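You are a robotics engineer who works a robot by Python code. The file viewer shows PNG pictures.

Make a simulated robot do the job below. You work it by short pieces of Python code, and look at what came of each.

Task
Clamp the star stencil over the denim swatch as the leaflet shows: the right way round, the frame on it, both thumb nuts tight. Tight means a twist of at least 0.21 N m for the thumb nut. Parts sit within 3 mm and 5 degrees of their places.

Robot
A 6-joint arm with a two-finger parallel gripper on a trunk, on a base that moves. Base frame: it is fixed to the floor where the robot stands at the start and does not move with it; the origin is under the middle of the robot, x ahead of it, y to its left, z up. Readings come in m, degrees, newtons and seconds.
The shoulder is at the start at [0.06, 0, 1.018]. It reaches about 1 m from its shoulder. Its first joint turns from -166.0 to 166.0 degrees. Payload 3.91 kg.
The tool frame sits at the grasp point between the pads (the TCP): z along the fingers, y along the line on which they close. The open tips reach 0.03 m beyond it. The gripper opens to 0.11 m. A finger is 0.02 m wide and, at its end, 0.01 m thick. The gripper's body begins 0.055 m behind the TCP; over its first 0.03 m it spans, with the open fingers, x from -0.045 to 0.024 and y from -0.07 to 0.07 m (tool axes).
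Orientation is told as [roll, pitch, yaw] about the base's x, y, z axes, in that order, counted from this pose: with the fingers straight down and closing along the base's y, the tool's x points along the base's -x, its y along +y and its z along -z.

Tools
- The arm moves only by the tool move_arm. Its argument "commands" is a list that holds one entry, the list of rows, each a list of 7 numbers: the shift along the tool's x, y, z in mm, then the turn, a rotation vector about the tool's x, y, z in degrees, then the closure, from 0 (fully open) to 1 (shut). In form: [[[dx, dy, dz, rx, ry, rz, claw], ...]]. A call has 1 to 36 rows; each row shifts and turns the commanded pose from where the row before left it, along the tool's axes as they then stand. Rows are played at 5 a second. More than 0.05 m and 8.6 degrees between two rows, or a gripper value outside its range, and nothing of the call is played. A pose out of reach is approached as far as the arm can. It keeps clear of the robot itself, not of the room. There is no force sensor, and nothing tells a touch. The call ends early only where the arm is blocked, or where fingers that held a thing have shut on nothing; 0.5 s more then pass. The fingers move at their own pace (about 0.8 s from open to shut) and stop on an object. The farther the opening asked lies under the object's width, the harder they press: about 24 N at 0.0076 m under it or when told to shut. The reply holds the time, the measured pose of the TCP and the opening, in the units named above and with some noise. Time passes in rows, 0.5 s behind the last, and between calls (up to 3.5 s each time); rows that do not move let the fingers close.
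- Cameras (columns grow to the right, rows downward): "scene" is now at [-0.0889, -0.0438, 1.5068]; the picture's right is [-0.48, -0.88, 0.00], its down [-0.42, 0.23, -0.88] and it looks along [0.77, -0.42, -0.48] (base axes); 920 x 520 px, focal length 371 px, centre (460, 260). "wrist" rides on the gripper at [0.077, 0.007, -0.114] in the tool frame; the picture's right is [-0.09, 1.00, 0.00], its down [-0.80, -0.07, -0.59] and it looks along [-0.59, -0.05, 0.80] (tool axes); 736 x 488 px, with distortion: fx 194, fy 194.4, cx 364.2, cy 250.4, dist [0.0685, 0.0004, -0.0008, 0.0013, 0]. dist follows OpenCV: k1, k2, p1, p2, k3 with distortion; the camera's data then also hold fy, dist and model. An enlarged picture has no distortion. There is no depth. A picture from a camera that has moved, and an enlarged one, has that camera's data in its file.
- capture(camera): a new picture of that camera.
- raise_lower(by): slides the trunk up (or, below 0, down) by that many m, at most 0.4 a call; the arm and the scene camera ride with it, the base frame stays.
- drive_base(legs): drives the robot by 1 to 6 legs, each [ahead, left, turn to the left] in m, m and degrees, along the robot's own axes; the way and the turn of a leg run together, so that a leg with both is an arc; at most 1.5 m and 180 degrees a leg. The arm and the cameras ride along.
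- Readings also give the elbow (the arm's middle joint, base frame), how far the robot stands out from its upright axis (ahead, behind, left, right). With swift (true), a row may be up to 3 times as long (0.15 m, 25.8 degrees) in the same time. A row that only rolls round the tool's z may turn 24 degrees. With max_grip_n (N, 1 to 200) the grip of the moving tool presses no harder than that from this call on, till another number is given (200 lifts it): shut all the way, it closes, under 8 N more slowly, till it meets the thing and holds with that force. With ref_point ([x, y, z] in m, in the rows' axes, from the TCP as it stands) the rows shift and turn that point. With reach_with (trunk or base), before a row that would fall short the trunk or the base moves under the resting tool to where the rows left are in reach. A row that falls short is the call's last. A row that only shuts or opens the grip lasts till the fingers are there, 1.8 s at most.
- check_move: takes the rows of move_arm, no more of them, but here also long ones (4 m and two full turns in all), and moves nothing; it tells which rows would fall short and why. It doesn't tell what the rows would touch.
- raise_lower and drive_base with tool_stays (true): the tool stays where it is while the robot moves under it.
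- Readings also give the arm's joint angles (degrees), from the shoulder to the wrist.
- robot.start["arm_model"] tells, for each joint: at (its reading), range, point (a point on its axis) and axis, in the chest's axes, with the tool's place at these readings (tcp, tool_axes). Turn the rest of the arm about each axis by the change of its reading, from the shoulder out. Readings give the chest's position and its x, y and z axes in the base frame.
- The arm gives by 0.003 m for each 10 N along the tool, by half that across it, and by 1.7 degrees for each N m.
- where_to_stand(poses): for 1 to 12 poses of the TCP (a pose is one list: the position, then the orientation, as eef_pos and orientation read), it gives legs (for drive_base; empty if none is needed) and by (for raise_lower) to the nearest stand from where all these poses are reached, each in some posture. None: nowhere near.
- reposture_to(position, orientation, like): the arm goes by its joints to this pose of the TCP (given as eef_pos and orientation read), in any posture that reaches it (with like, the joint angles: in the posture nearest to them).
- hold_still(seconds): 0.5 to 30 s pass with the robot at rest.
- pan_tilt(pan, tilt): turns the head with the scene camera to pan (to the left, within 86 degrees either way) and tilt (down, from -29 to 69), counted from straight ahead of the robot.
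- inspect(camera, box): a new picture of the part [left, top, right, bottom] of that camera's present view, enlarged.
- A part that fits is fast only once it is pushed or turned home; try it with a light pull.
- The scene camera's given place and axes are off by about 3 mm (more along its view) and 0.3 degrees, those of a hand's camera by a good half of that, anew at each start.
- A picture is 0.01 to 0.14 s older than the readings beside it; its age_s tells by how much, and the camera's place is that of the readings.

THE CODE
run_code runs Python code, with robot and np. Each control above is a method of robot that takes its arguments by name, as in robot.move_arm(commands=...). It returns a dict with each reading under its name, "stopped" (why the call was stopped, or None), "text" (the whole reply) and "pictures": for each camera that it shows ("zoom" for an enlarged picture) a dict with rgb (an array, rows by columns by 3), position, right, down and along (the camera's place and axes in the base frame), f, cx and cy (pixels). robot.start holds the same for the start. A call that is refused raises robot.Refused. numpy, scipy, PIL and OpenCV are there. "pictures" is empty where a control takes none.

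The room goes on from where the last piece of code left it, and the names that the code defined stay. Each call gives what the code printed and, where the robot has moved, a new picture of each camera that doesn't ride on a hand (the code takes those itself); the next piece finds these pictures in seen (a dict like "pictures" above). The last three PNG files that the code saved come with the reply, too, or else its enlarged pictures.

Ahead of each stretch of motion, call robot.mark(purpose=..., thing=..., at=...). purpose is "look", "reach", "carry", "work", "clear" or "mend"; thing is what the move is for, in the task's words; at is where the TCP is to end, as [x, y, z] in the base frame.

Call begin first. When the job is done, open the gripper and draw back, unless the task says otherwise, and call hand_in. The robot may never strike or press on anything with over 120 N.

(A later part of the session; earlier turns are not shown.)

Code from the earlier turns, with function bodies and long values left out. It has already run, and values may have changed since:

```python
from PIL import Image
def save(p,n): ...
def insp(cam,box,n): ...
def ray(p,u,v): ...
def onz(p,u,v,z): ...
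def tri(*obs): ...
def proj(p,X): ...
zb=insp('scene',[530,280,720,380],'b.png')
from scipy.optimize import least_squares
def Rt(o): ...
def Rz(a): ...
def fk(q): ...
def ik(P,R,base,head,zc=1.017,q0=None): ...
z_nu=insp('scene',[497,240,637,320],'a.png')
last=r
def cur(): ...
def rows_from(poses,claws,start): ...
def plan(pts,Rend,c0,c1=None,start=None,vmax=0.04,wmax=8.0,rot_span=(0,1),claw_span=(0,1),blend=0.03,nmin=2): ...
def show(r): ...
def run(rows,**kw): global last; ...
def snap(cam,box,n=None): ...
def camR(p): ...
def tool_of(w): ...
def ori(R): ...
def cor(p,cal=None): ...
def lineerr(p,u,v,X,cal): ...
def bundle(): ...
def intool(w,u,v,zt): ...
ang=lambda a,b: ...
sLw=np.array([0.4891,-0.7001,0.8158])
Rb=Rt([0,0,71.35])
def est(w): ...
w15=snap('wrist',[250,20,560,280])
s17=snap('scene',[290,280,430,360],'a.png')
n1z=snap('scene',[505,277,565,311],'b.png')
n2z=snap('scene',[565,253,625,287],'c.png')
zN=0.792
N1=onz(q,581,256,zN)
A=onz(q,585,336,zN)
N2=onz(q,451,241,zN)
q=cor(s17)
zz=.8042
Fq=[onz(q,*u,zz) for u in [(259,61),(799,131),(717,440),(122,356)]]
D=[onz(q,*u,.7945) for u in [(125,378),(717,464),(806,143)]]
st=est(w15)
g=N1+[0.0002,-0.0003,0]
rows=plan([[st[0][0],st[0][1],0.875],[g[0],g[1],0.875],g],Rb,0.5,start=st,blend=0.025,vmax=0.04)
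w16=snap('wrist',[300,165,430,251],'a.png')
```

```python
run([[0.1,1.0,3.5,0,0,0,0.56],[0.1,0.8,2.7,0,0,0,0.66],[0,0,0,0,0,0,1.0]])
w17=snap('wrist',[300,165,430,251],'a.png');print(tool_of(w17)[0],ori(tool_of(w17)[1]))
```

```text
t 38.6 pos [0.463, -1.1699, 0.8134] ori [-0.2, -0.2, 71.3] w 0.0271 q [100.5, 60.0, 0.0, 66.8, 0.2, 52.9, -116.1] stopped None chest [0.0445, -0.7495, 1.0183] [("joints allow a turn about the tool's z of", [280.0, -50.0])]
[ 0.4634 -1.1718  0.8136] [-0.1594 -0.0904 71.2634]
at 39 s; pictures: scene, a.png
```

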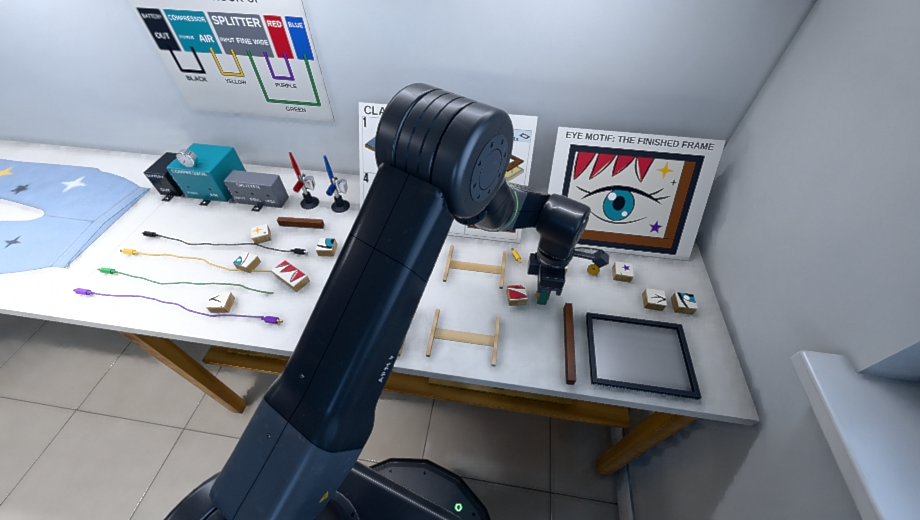

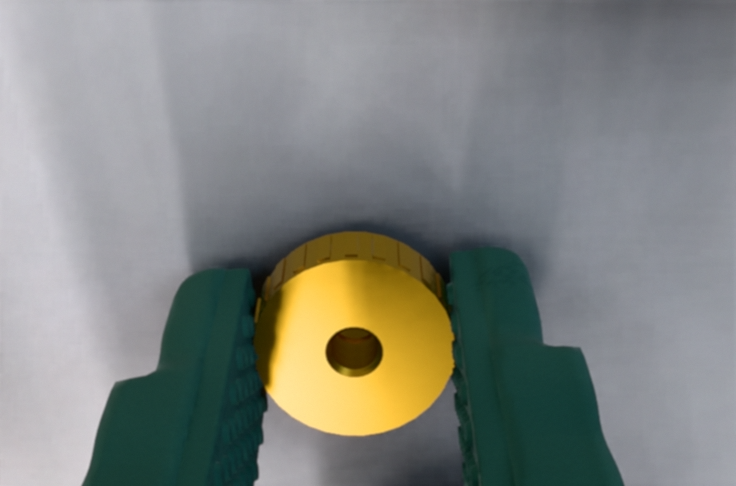

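```python
nin=intool(w17,354.5,352,.0215);print(nin)
robot.mark(purpose='carry',thing='thumb nut',at=[float(sLw[0]),float(sLw[1]),0.848])
st=est(w17);Rn=Rt([0,0,171])
print(ik([sLw[0],sLw[1],.85],Rn,[.0435,-.7475],55.85))
rows=plan([[st[0][0],st[0][1],0.888],[sLw[0],sLw[1],0.888]],Rn,1,start=st,blend=0.035,vmax=0.04,rot_span=(0.08,1),wmax=8.3);print(len(rows))
run(rows)
w18=snap('wrist',[300,165,430,251],'a.png');print(tool_of(w18)[0],ori(tool_of(w18)[1]))
s19=snap('scene',[270,265,430,360],'b.png')
```

```text
[-0.0004 -0.0002  0.0215]
(array([  47. ,   40.3,    0. ,  104.3,   -0. ,   35.4, -162.1]), 0.0)
16
t 42.8 pos [0.487, -0.6973, 0.8861] ori [0.2, 0.1, 171.1] w 0.0271 q [46.6, 35.3, 0.0, 104.1, -0.4, 40.5, -161.6] stopped None chest [0.0443, -0.7475, 1.0187] [("joints allow a turn about the tool's z of", [330.0, -10.0])]
[ 0.4887 -0.6981  0.8867] [  0.2702   0.0859 171.0406]
at 43 s; pictures: scene, a.png, b.png
```

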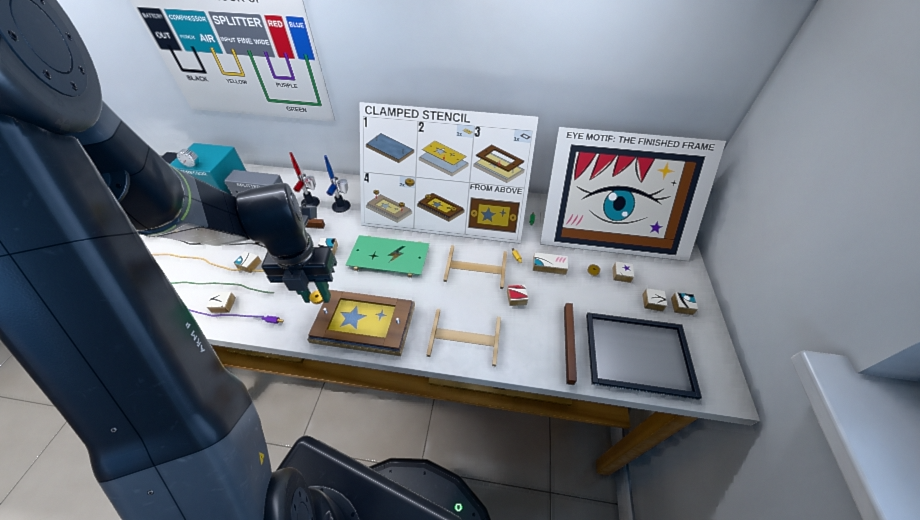

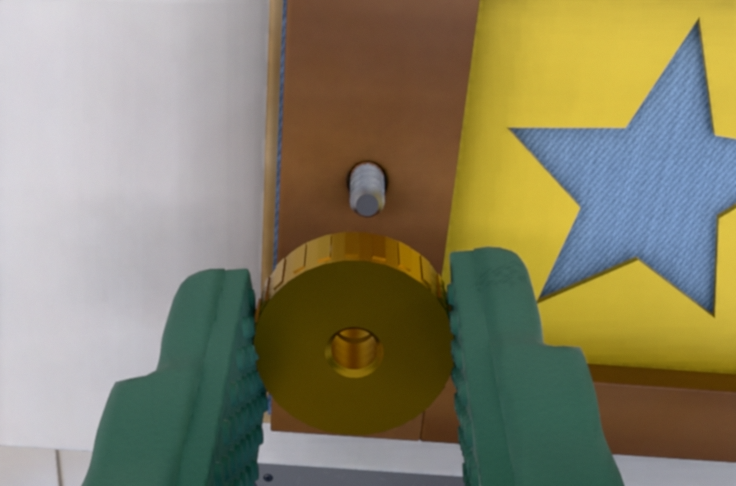

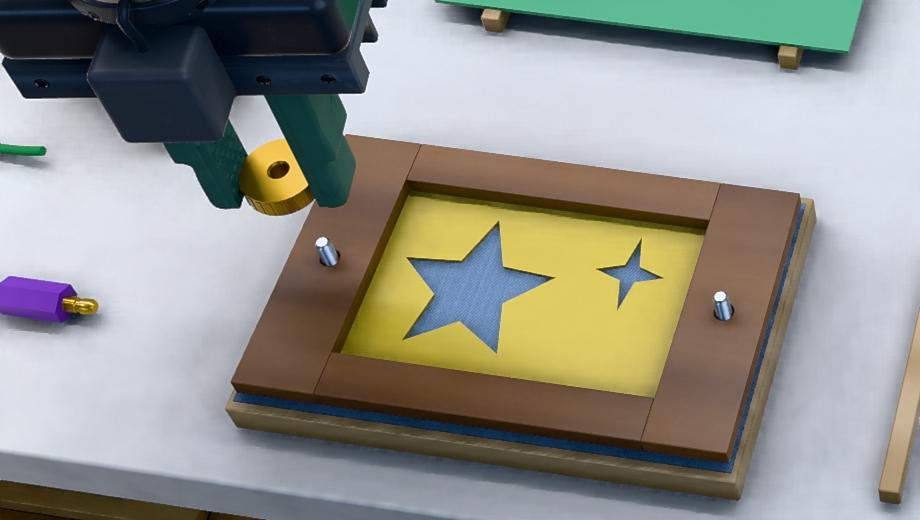

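```python
s19z=snap('scene',[295,287,355,321],'a.png')
Xn,e1=tri((cor(w18),354.5,352),(cor(s19),278.5,169));Xs,e2=tri((cor(w18),367.5,205),(cor(s19),322,243));print(Xn,e1,Xs,e2,Xs-Xn)
p,R=tool_of(w18);print(R.T@(Xs-Xn),R.T@(Xn-p),intool(w18,367.5,205,0.8864-.8158))
```

```text
[ 0.4886 -0.6979  0.8657] [np.float64(0.00011985846672375306), np.float64(0.00011985846672364854)] [ 0.4886 -0.7     0.8157] [np.float64(0.00020367724710493808), np.float64(0.0002036772471050102)] [-0.     -0.0021 -0.05  ]
[0.0002 0.0019 0.05  ] [-0.0002 -0.0002  0.0209] [0.0003 0.0018 0.0706]
at 43 s; pictures: a.png
```

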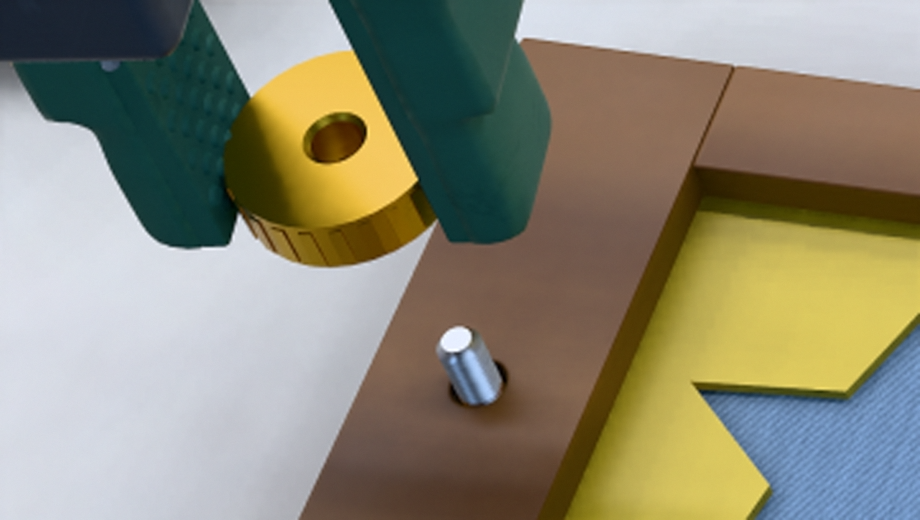

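```python
tn=R.T@(Xn-p)
goal=Xs+[0,0,0.015]-Rn@tn
run(plan([goal],Rn,1,start=(p,R),vmax=0.014))
w19=snap('wrist',[270,140,470,272],'a.png');print(tool_of(w19)[0],ori(tool_of(w19)[1]))
s20=snap('scene',[285,280,385,337],'b.png')
```

```text
t 43.9 pos [0.4871, -0.7011, 0.8515] ori [-0.3, 0.0, 171.1] w 0.0271 q [47.3, 39.9, 0.0, 104.7, 0.4, 35.3, -162.9] stopped None chest [0.0444, -0.7474, 1.0187] [("joints allow a turn about the tool's z of", [330.0, -10.0])]
[ 0.4901 -0.701   0.8514] [ -0.2236   0.0282 171.1695]
at 44 s; pictures: scene, a.png, b.png
```

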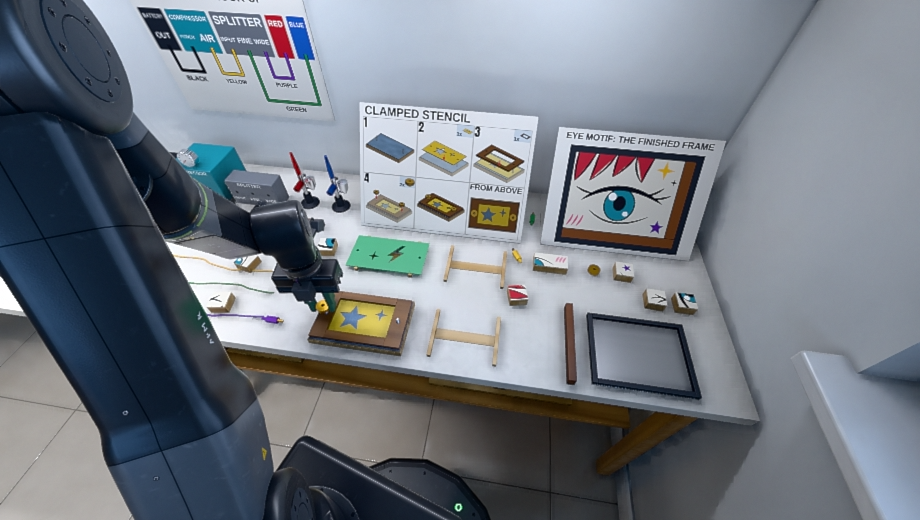

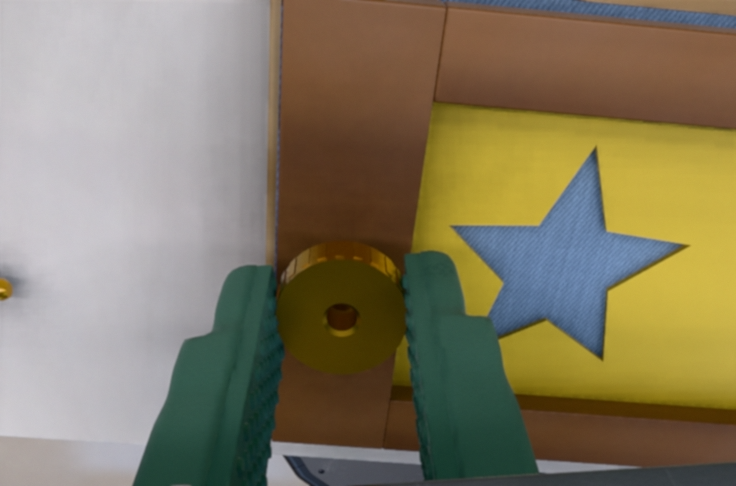

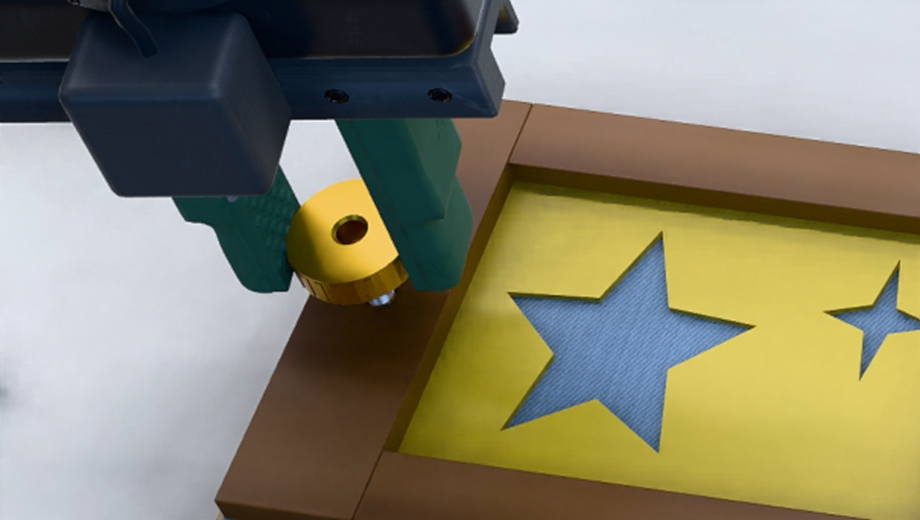

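```python
tips18=[(507,127),(700,17),(716,318),(628,128),(580,206),(638,259),(714,136)]
tips19=[(449,225),(597,146),(604,362),(540,226),(503,282),(549,320),(607,232)]
tipsS=[(555,277),(498,353),(499,221)]
for a,b_ in zip(tips18[:3],[(406,257),(403,339),(498,353)]): pass
# star as seen by the scene camera: top, right, lower right, lower left, left
starS=[onz(cor(s19),*u,.7972) for u in [(499,221),(555,277),(498,353),(402,339),(406,257)]]
print(np.array(starS)); print([proj(cor(w18),x) for x in starS]);print([proj(cor(w19),x) for x in starS])
def relocate(w,marks,px):
    q=cor(w)
    s=least_squares(lambda d:np.concatenate([proj({**q,'position':q['position']+d},x)-u for x,u in zip(marks,px)]+[d/0.001*0.5]),np.zeros(3),x_scale=1e-3)
    print('shift',s.x,'res',np.abs(s.fun[:-3]).max());return {**q,'position':q['position']+s.x}
M=[onz(cor(w18),*u,.7972) for u in tips18]
q19=relocate(w19,M,tips19)
Xn2,e=tri((q19,341,320),(cor(s20),350,229.5));print(Xn2,e,Xs-Xn2,Rn.T@(Xs-Xn2))
print([proj(cor(s20),x) for x in starS])
```

```text
[[ 0.5    -0.7624  0.7972]
 [ 0.4702 -0.7838  0.7972]
 [ 0.4403 -0.7621  0.7972]
 [ 0.4526 -0.7264  0.7972]
 [ 0.4893 -0.7267  0.7972]]
[array([698.3367,  20.0036]), array([824.4924, 153.6052]), array([715.6534, 317.0867]), array([533.8138, 302.7812]), array([505.8024, 128.3178])]
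[array([596.3927, 152.7483]), array([689.7255, 250.4937]), array([603.8711, 366.0671]), array([467.9315, 355.2109]), array([448.0229, 230.9741])]
shift [-0.0008  0.0003  0.001 ] res 2.3012187525317813
[ 0.489  -0.7002  0.8311] [np.float64(1.0291841371713352e-05), np.float64(1.0291841371717277e-05)] [-0.0004  0.0002 -0.0154] [-0.0005 -0.0001  0.0154]
[array([661.9749, 231.6199]), array([755.3268, 324.9848]), array([660.317 , 451.6774]), array([500.2898, 428.3264]), array([506.9519, 291.6239])]
at 44 s; pictures: none, as the robot has not moved
```

```python
run([[-0.5,-0.1,2,0,0,0,1],[0,0,2.3,0,0,0,1],[0,0,2,0,0,0,1]])
w20=snap('wrist',[270,140,470,272],'a.png');print(tool_of(w20)[0],ori(tool_of(w20)[1]))
s21=snap('scene',[285,280,385,337],'b.png')
```

```text
t 44.8 pos [0.4875, -0.7004, 0.8463] ori [-0.3, 0.0, 171.1] w 0.0271 q [47.2, 40.6, 0.0, 104.9, 0.4, 34.3, -162.8] stopped None chest [0.0444, -0.7475, 1.0187] [("joints allow a turn about the tool's z of", [330.0, -10.0])]
[ 0.4895 -0.6995  0.8465] [ -0.2368   0.0201 171.1026]
at 45 s; pictures: scene, a.png, b.png
```

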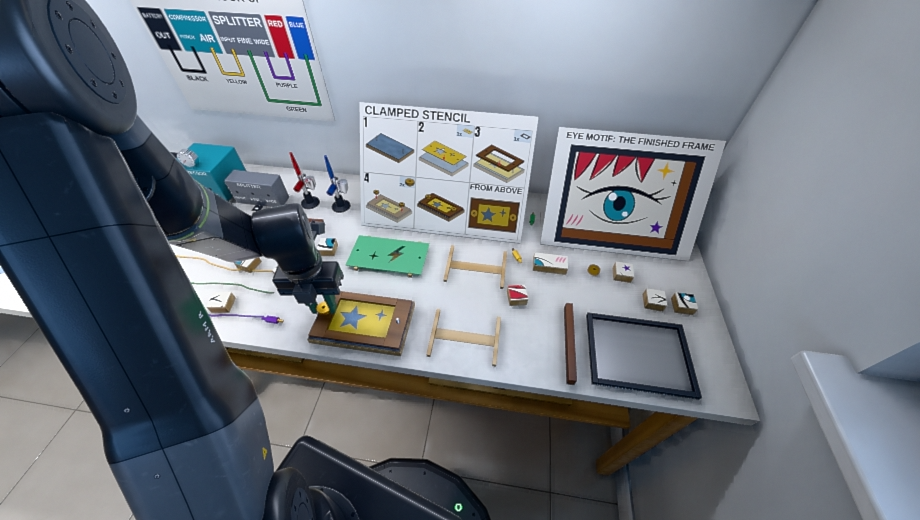

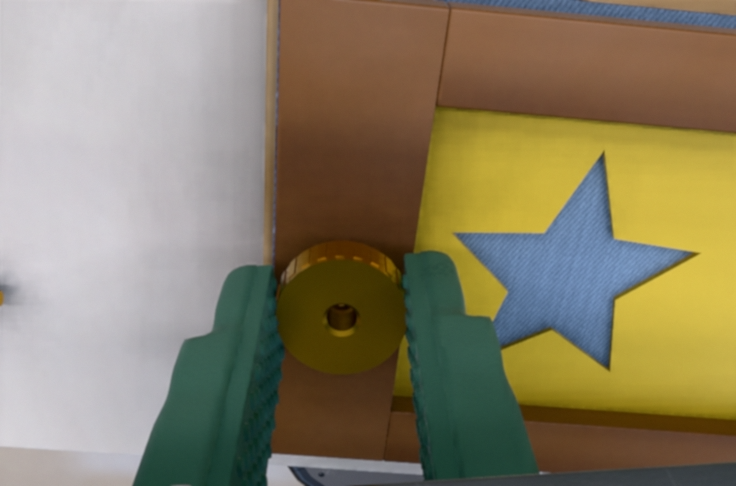

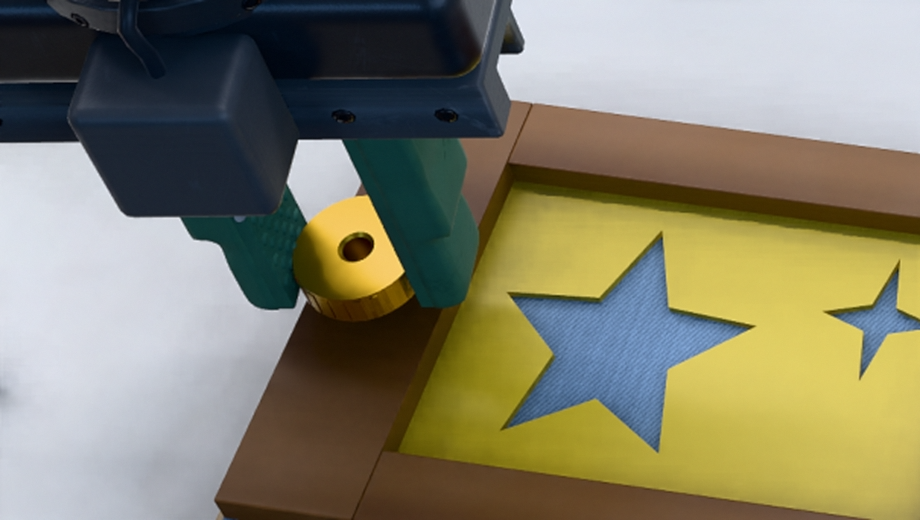

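```python
M19=[onz(q19,*u,.7972) for u in [(449,225),(597,146),(604,362),(540,226),(549,320),(607,232),(690,245)]]
q20=relocate(w20,M19,[(453,233),(604,150),(611,372),(546,233),(552,329),(615,239),(699,253)])
Xn3,e=tri((q20,341,320),(cor(s21),356.5,246.5));print(Xn3,e,Xs-Xn3,Xn3-Xn2)
print(relocate(w19,M19,[(449,225),(597,146),(604,362),(540,226),(549,320),(607,232),(690,245)])['position']-q20['position'])
def zaxis(s,u,v,S):
    o,d=ray(cor(s),u,v);t=(S[:2]-o[:2])@d[:2]/(d[:2]@d[:2]);X=o+t*d;return X[2],X[:2]-S[:2]
print(zaxis(s20,350,229.5,Xs),zaxis(s21,356.5,246.5,Xs))
```

```text
shift [-0.0007 -0.001   0.0003] res 2.282031932046266
[ 0.4883 -0.7001  0.8252] [np.float64(6.984200706320157e-05), np.float64(6.98420070632782e-05)] [ 0.0002  0.     -0.0094] [-0.0007  0.0001 -0.0059]
shift [-0.0008  0.0003  0.0009] res 0.05128437839050548
[ 0.0005 -0.      0.0055]
(np.float64(0.8315336437721063), array([ 0.0001, -0.0003])) (np.float64(0.8248234419376126), array([ 0., -0.]))
at 45 s; pictures: none, as the robot has not moved
```

```python
robot.mark(purpose='work',thing='thumb nut',at=[0.4886,-0.700,0.837])
def turnrows(total,feed,claw):
    n=int(np.ceil(abs(total)/23.8))+1
    w=np.ones(n);w[0]=w[-1]=0.5;w/=w.sum()
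    return [[0,0,float(feed*k),0,0,float(total*k),claw] for k in w]
run(turnrows(328,2.0,1))
w21=snap('wrist',[270,140,470,272],'a.png');print(tool_of(w21)[0],ori(tool_of(w21)[1]))
s22=snap('scene',[285,280,385,337],'b.png')
```

```text
t 48.4 pos [0.4871, -0.7, 0.8446] ori [-0.1, 0.0, -157.2] w 0.0271 q [47.1, 41.0, 0.0, 104.9, 0.0, 34.1, 165.9] stopped None chest [0.0447, -0.7476, 1.0187] [("joints allow a turn about the tool's z of", [0.0, -330.0])]
[ 0.4896 -0.6999  0.843 ] [  -0.0056    0.1039 -157.18  ]
at 48 s; pictures: scene, a.png, b.png
```

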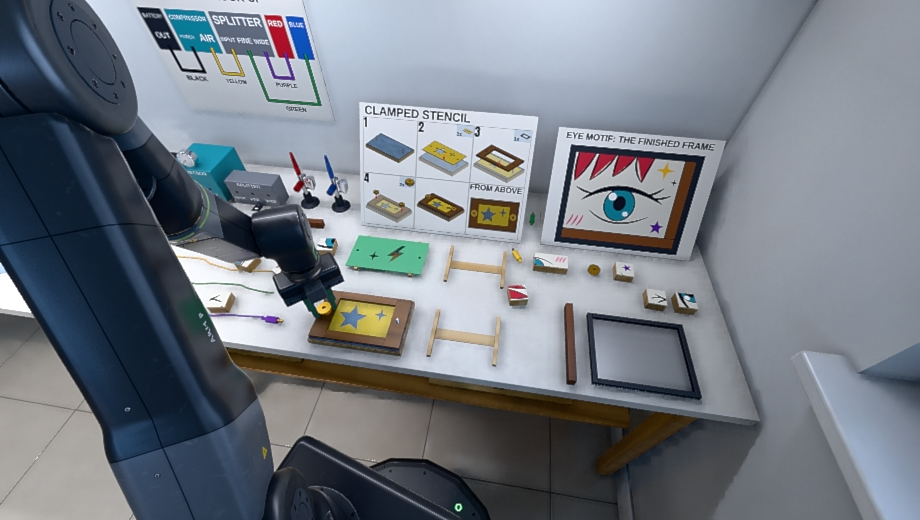

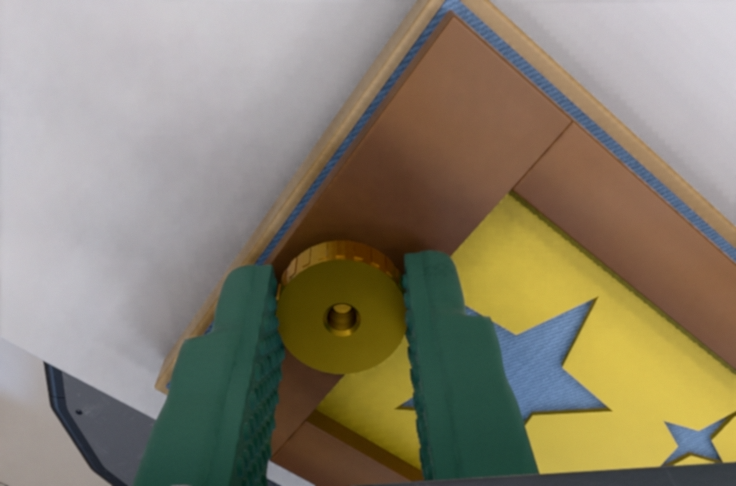

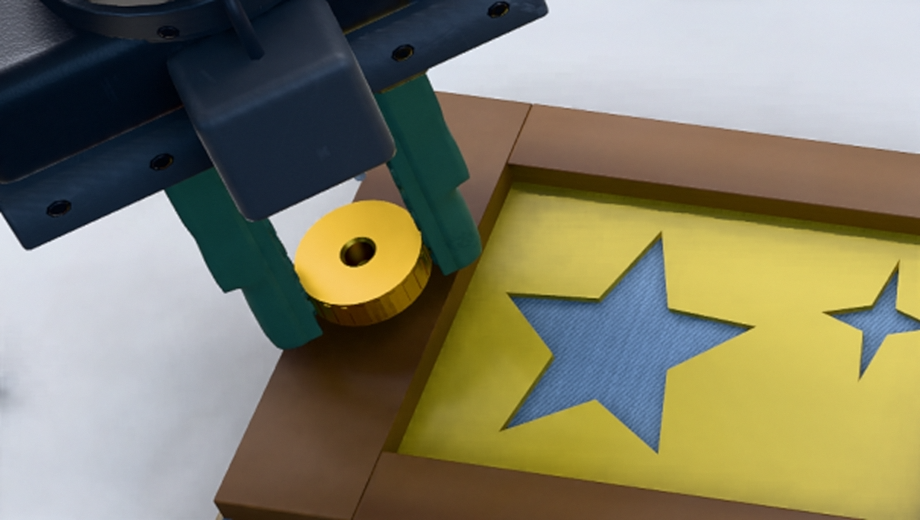

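```python
print(zaxis(s22,357.5,251.5,Xs))
run([[0,0,0,0,0,0,0.64]]+turnrows(-328,0,0.64))
w22=snap('wrist',[300,165,430,251],'a.png');print(tool_of(w22)[0],ori(tool_of(w22)[1]))
s23=snap('scene',[285,280,385,337],'b.png')
```

```text
(np.float64(0.8231454946868925), array([-0.    ,  0.0001]))
t 52.2 pos [0.4876, -0.6998, 0.8455] ori [0.1, -0.1, 171.4] w 0.0402 q [47.0, 40.8, 0.0, 104.9, -0.2, 34.3, -162.4] stopped None chest [0.0443, -0.7475, 1.0187] [("joints allow a turn about the tool's z of", [330.0, -10.0])]
[ 0.4884 -0.6998  0.8449] [  0.1605  -0.1332 171.4251]
at 52 s; pictures: scene, a.png, b.png
```

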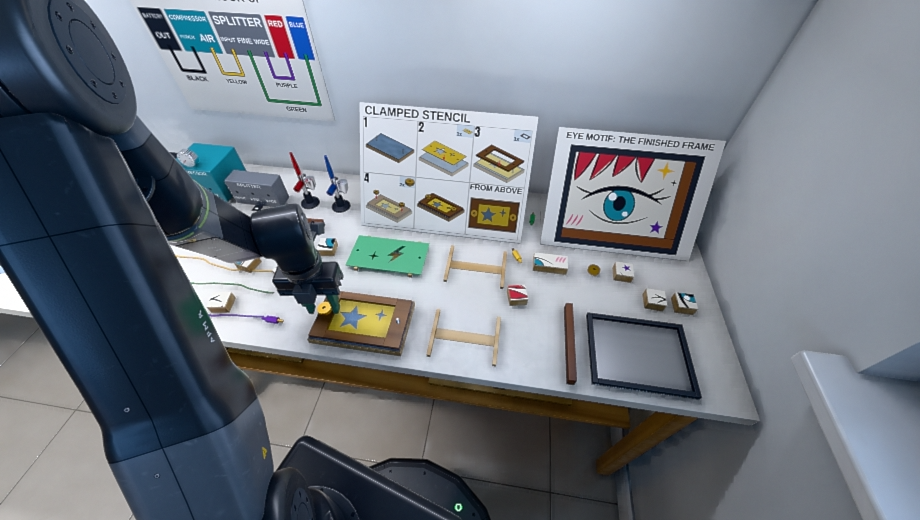

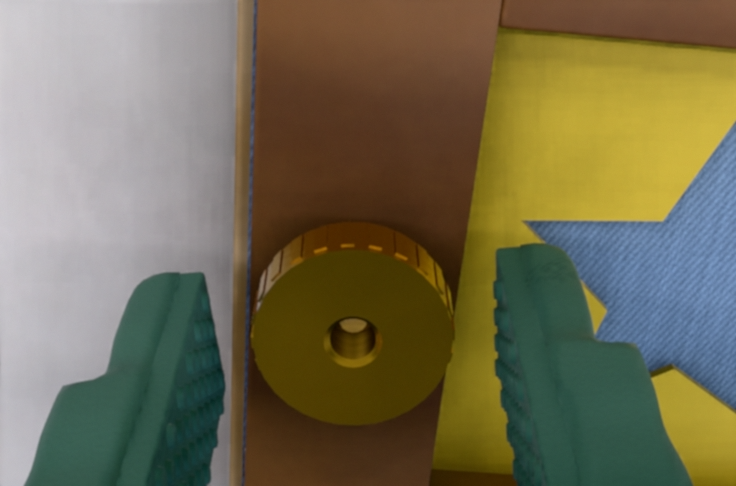

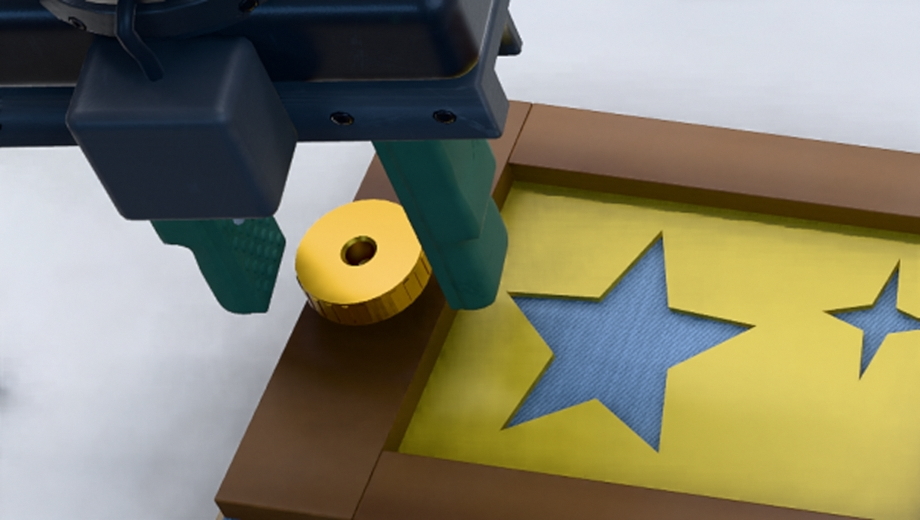

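```python
print(intool(w22,353,342,.0222),zaxis(s23,359,250.5,Xs))
run([[0.8,0,0.8,0,0,0,0.72],[0,0,0,0,0,0,1]]+turnrows(328,2.0,1))
w23=snap('wrist',[300,165,430,251],'a.png');print(tool_of(w23)[0],ori(tool_of(w23)[1]))
s24=snap('scene',[285,280,385,337],'b.png')
```

```text
[ 0.0008 -0.0003  0.0222] (np.float64(0.8230696383001181), array([-0.,  0.]))
t 56.1 pos [0.4881, -0.7005, 0.8421] ori [-0.1, 0.2, -157.1] w 0.0269 q [47.2, 41.1, 0.0, 104.8, 0.3, 33.8, 165.5] stopped None chest [0.044, -0.7474, 1.0188] [("joints allow a turn about the tool's z of", [0.0, -330.0])]
[ 0.4899 -0.6999  0.8431] [  -0.1639    0.2229 -156.9622]
at 56 s; pictures: scene, a.png, b.png
```

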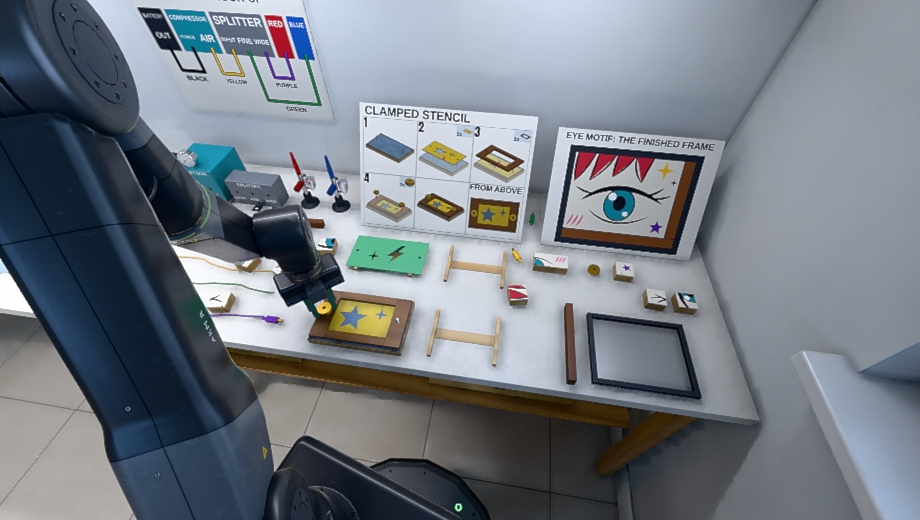

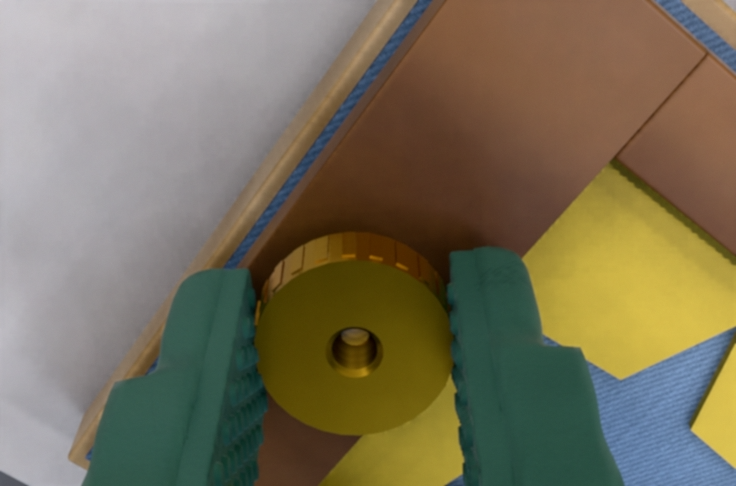

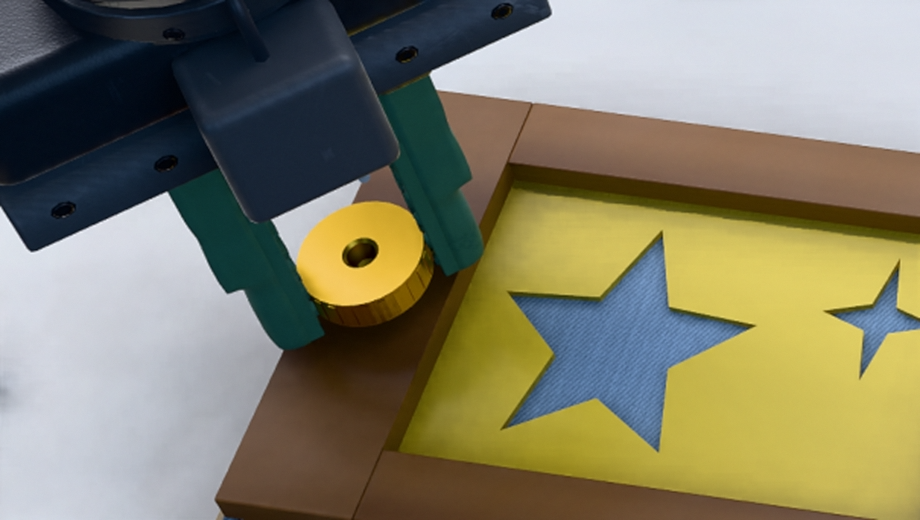

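```python
print(zaxis(s24,360.5,252.8,Xs))
HB=[340,210,384,239]
holes=[snap('wrist',HB)]
def stroke(dx=0,dy=0,dz=0,feed=0.9,n=10,a=328):
    back=turnrows(-a,dz,0.64);back[-1][0]=dx;back[-1][1]=dy;back[-1][6]=0.68
    run([[0,0,0,0,0,0,0.64]]+back+[[0,0,0,0,0,0,1]]+turnrows(a,feed,1),max_grip_n=n)
    holes.append(snap('wrist',HB));print(tool_of(holes[-1])[0],ori(tool_of(holes[-1])[1]))
def strip(n='c.png',k=4):
    Image.fromarray(np.hstack([h['rgb'][120:420,230:500] for h in holes[-k:]])).save(n)
stroke(dz=-0.5)
w24=snap('wrist',[300,165,430,251],'a.png')
s25=snap('scene',[285,280,385,337],'b.png');strip()
```

```text
(np.float64(0.8221116534017092), array([ 0.    , -0.0001]))
t 63.9 pos [0.4877, -0.7008, 0.8418] ori [-0.3, 0.1, -156.8] w 0.0276 q [47.3, 41.4, 0.0, 104.7, 0.5, 33.8, 164.9] stopped None chest [0.0442, -0.7474, 1.0187] [("joints allow a turn about the tool's z of", [0.0, -330.0])]
[ 0.4913 -0.6992  0.8419] [  -0.2103    0.0501 -156.7624]
at 64 s; pictures: scene, a.png, b.png, c.png
```

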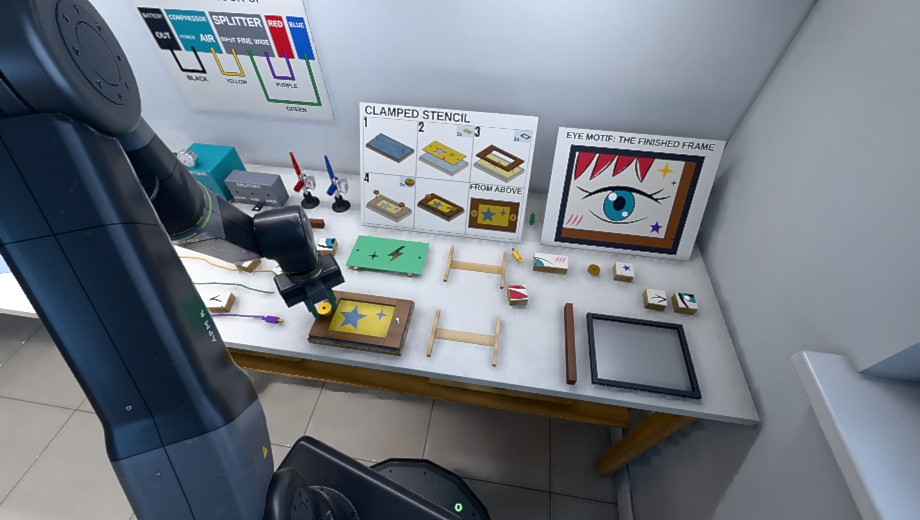

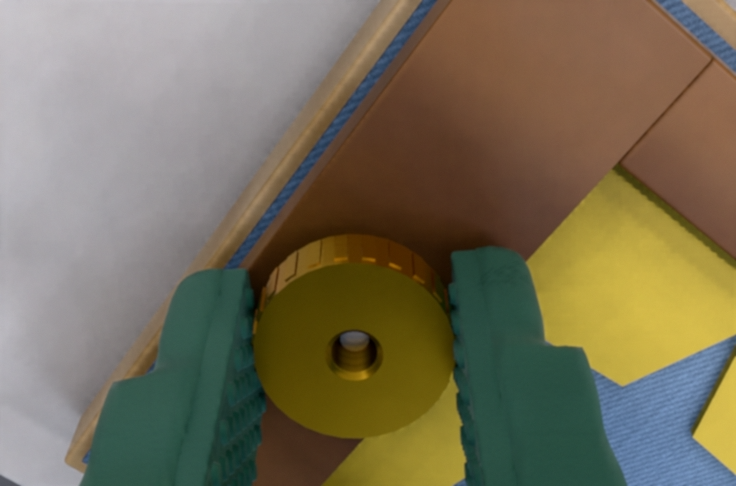

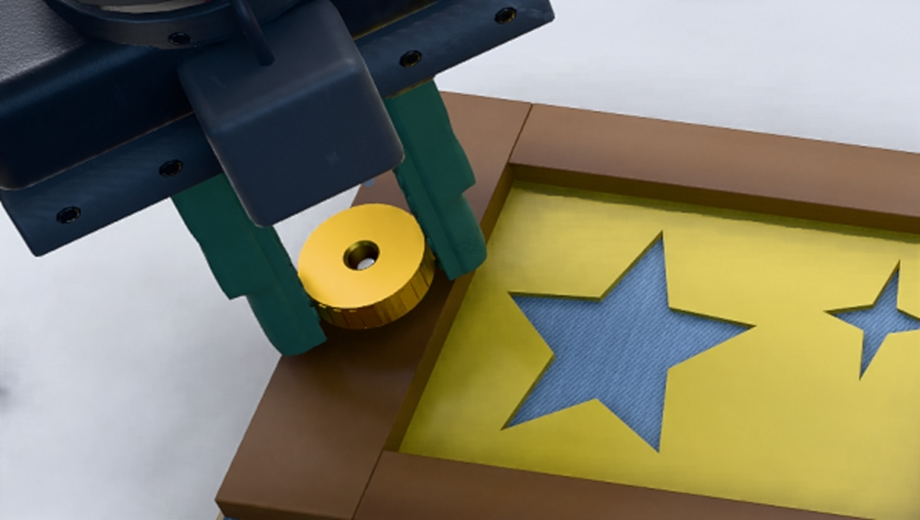

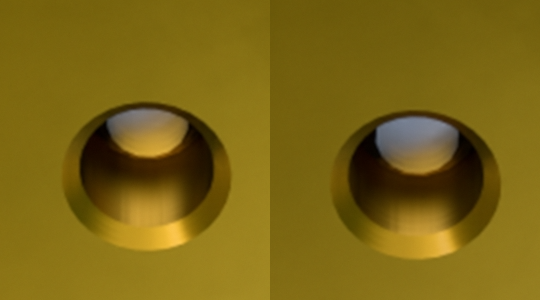

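```python
stroke(dz=-0.4)
stroke(dz=0)
w24=snap('wrist',[300,165,430,251],'a.png')
s25=snap('scene',[285,280,385,337],'b.png');strip()
```

```text
t 71.9 pos [0.4881, -0.7007, 0.8386] ori [-0.1, 0.1, -157.1] w 0.0267 q [47.2, 41.6, 0.0, 104.8, 0.2, 33.5, 165.4] stopped None chest [0.0442, -0.7474, 1.0187] [("joints allow a turn about the tool's z of", [0.0, -330.0])]
[ 0.4905 -0.6998  0.8408] [  -0.0961    0.0543 -156.824 ]
t 79.7 pos [0.4881, -0.6998, 0.8373] ori [-0.1, -0.3, -156.8] w 0.0275 q [47.2, 41.9, 0.0, 104.5, 0.0, 33.8, 165.4] stopped None chest [0.044, -0.7473, 1.0187] [("joints allow a turn about the tool's z of", [0.0, -330.0])]
[ 0.4914 -0.6997  0.8372] [  -0.1246   -0.3389 -156.836 ]
at 80 s; pictures: scene, a.png, b.png, c.png
```

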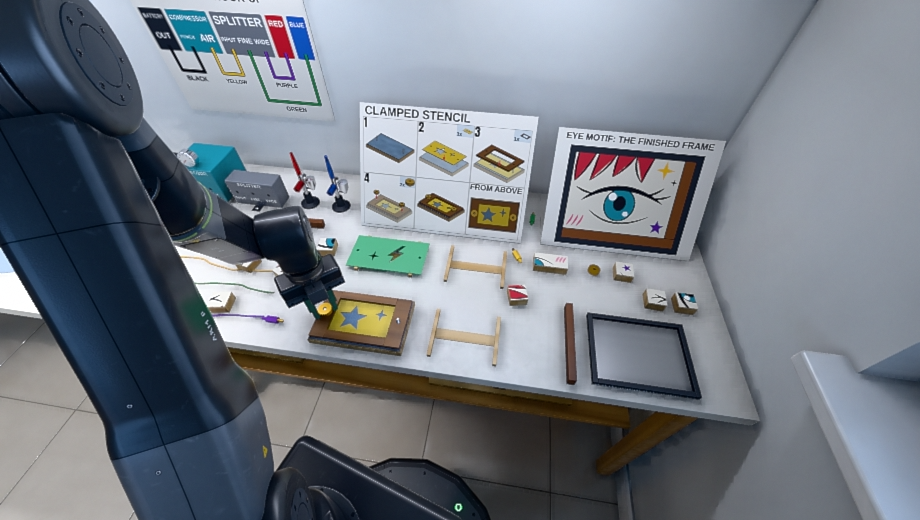

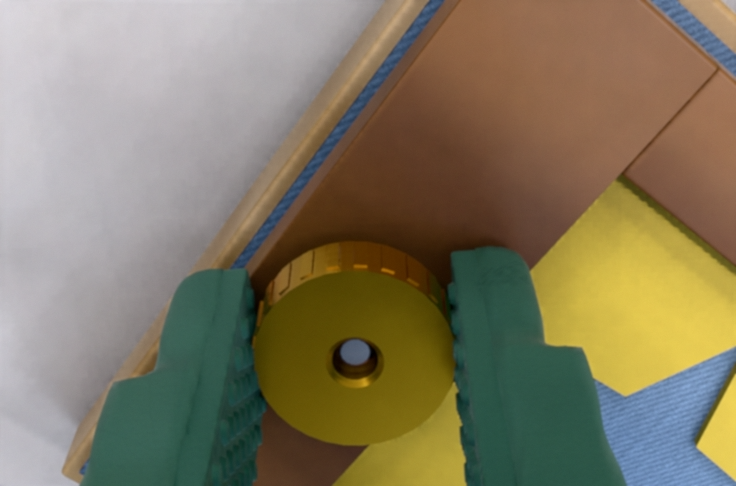

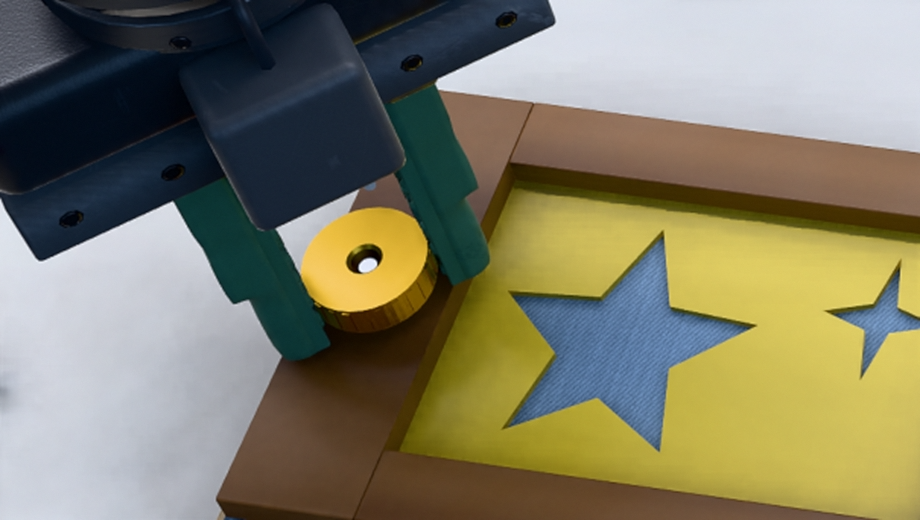

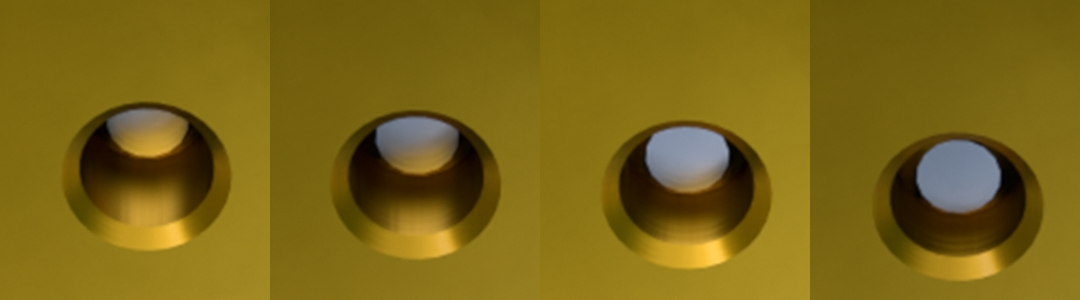

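```python
print(zaxis(s25,364.5,259.3,Xs),intool(w24,355.5,362,.0192))
def stroke(dx=0,dy=0,dz=0,feed=0.9,n=10,a=328,aback=None):
    aback=aback or a
    o=(np.array(last['orientation'][:2])+ori(tool_of(holes[-1])[1])[:2])/2*0.6
    first=[dx,dy,dz,float(o[0]),float(-o[1]),-7,0.64]
    back=turnrows(-(aback-7),0,0.64);back[-1][6]=0.68
    run([[0,0,0,0,0,0,0.64],first]+back+[[0,0,0,0,0,0,1]]+turnrows(a,feed,1),max_grip_n=n)
    holes.append(snap('wrist',HB));print(tool_of(holes[-1])[0],ori(tool_of(holes[-1])[1]))
stroke(dx=-0.6,dz=-1.8,feed=0.8)
w24=snap('wrist',[300,165,430,251],'a.png')
s25=snap('scene',[285,280,385,337],'b.png');strip()
```

```text
(np.float64(0.8193099300837016), array([-0.,  0.])) [-0.0007 -0.      0.0192]
t 88.2 pos [0.488, -0.7, 0.8389] ori [-0.1, 0.1, -156.9] w 0.0274 q [47.2, 41.7, 0.0, 104.9, 0.1, 33.4, 165.4] stopped None chest [0.0442, -0.7475, 1.0188] [("joints allow a turn about the tool's z of", [0.0, -330.0])]
[ 0.4901 -0.7005  0.8389] [   0.0069    0.0944 -156.92  ]
at 88 s; pictures: scene, a.png, b.png, c.png
```

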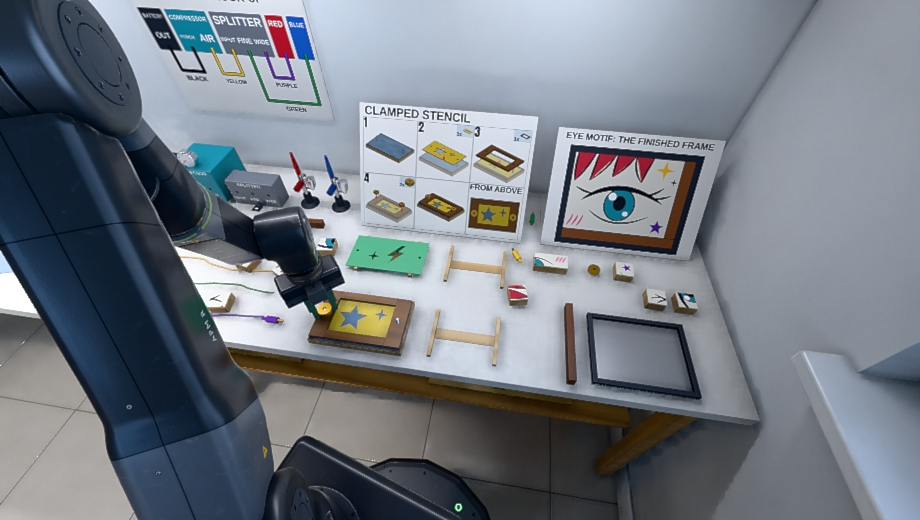

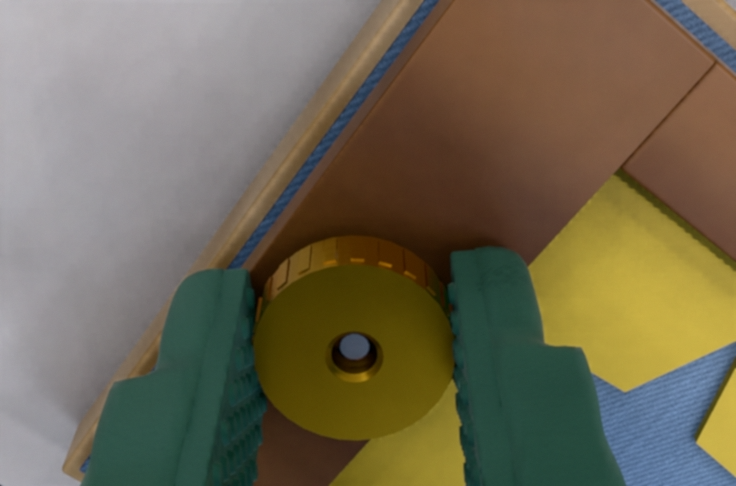

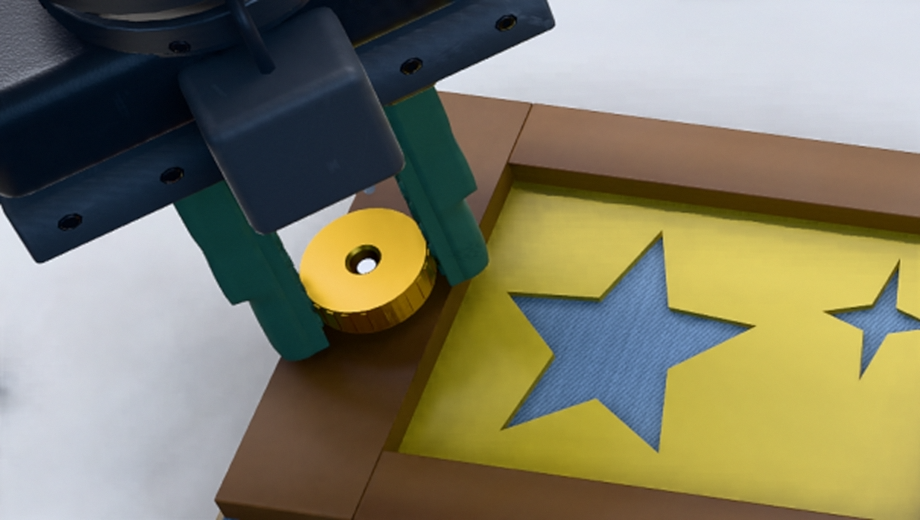

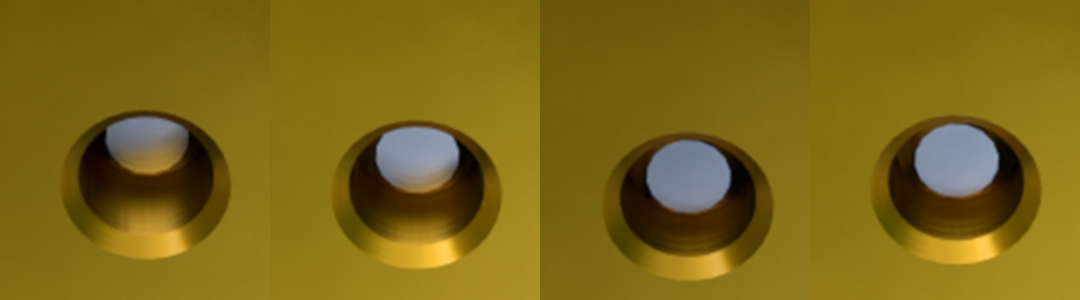

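```python
for n,a,b_ in [('corner',(620,166),(508,162)),('joint',(715,64),(532,102)),('stud',(354.5,347),(366,265)),('nut',(354.5,356.5),(363.5,260))]:
    print(n,*tri((cor(w24),*a),(cor(s25),*b_)))
for n,a,b_ in [('n1',(700,127),(305,349)),('n2',(760.5,42),(638.5,187)),('redblock base L',(637,183),(89,428)),('redblock base R',(677,171),(201,422)),('long base L',(599,88),(238,202)),('long base R',(696,79),(456,226)),('star base L',(829,63),(763,261)),('star base R',(874,59),(875,277))]:
    print(n,*tri((cor(zb),*a),(cor(z_nu),*b_)))
a=snap('scene',[308,299,344,321],'a.png')
a=snap('wrist',[325,195,400,245],'b.png')
a=snap('scene',[365,180,470,232],'c.png')
```

```text
corner [ 0.5215 -0.728   0.8044] [np.float64(0.0002868944897542595), np.float64(0.0002868944897540945)]
joint [ 0.5377 -0.7334  0.8051] [np.float64(0.0002955340091186174), np.float64(0.0002955340091183249)]
stud [ 0.4895 -0.7001  0.816 ] [np.float64(0.0004490043118698784), np.float64(0.00044900431186987105)]
nut [ 0.4894 -0.7001  0.8183] [np.float64(0.00044642245187635337), np.float64(0.0004464224518765842)]
n1 [ 0.464  -1.171   0.7924] [np.float64(0.0001375112435927966), np.float64(0.00013751124359295597)]
n2 [ 0.5127 -1.3142  0.7918] [np.float64(0.0001634357892180436), np.float64(0.00016343578921793525)]
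redblock base L [ 0.4526 -1.0924  0.7802] [np.float64(0.00012213639338395671), np.float64(0.000122136393384063)]
redblock base R [ 0.4498 -1.1317  0.7781] [np.float64(1.6504953526140773e-05), np.float64(1.6504953526293046e-05)]
long base L [ 0.5406 -1.1729  0.7787] [np.float64(0.0003456217811914627), np.float64(0.00034562178119164236)]
long base R [ 0.5162 -1.249   0.7776] [np.float64(0.0003015122100752088), np.float64(0.0003015122100752083)]
star base L [ 0.48   -1.3515  0.7807] [np.float64(0.00019644056018003353), np.float64(0.00019644056018010408)]
star base R [ 0.468  -1.3895  0.779 ] [np.float64(0.00027176298389530013), np.float64(0.0002717629838954232)]
at 88 s; pictures: a.png, b.png, c.png
```

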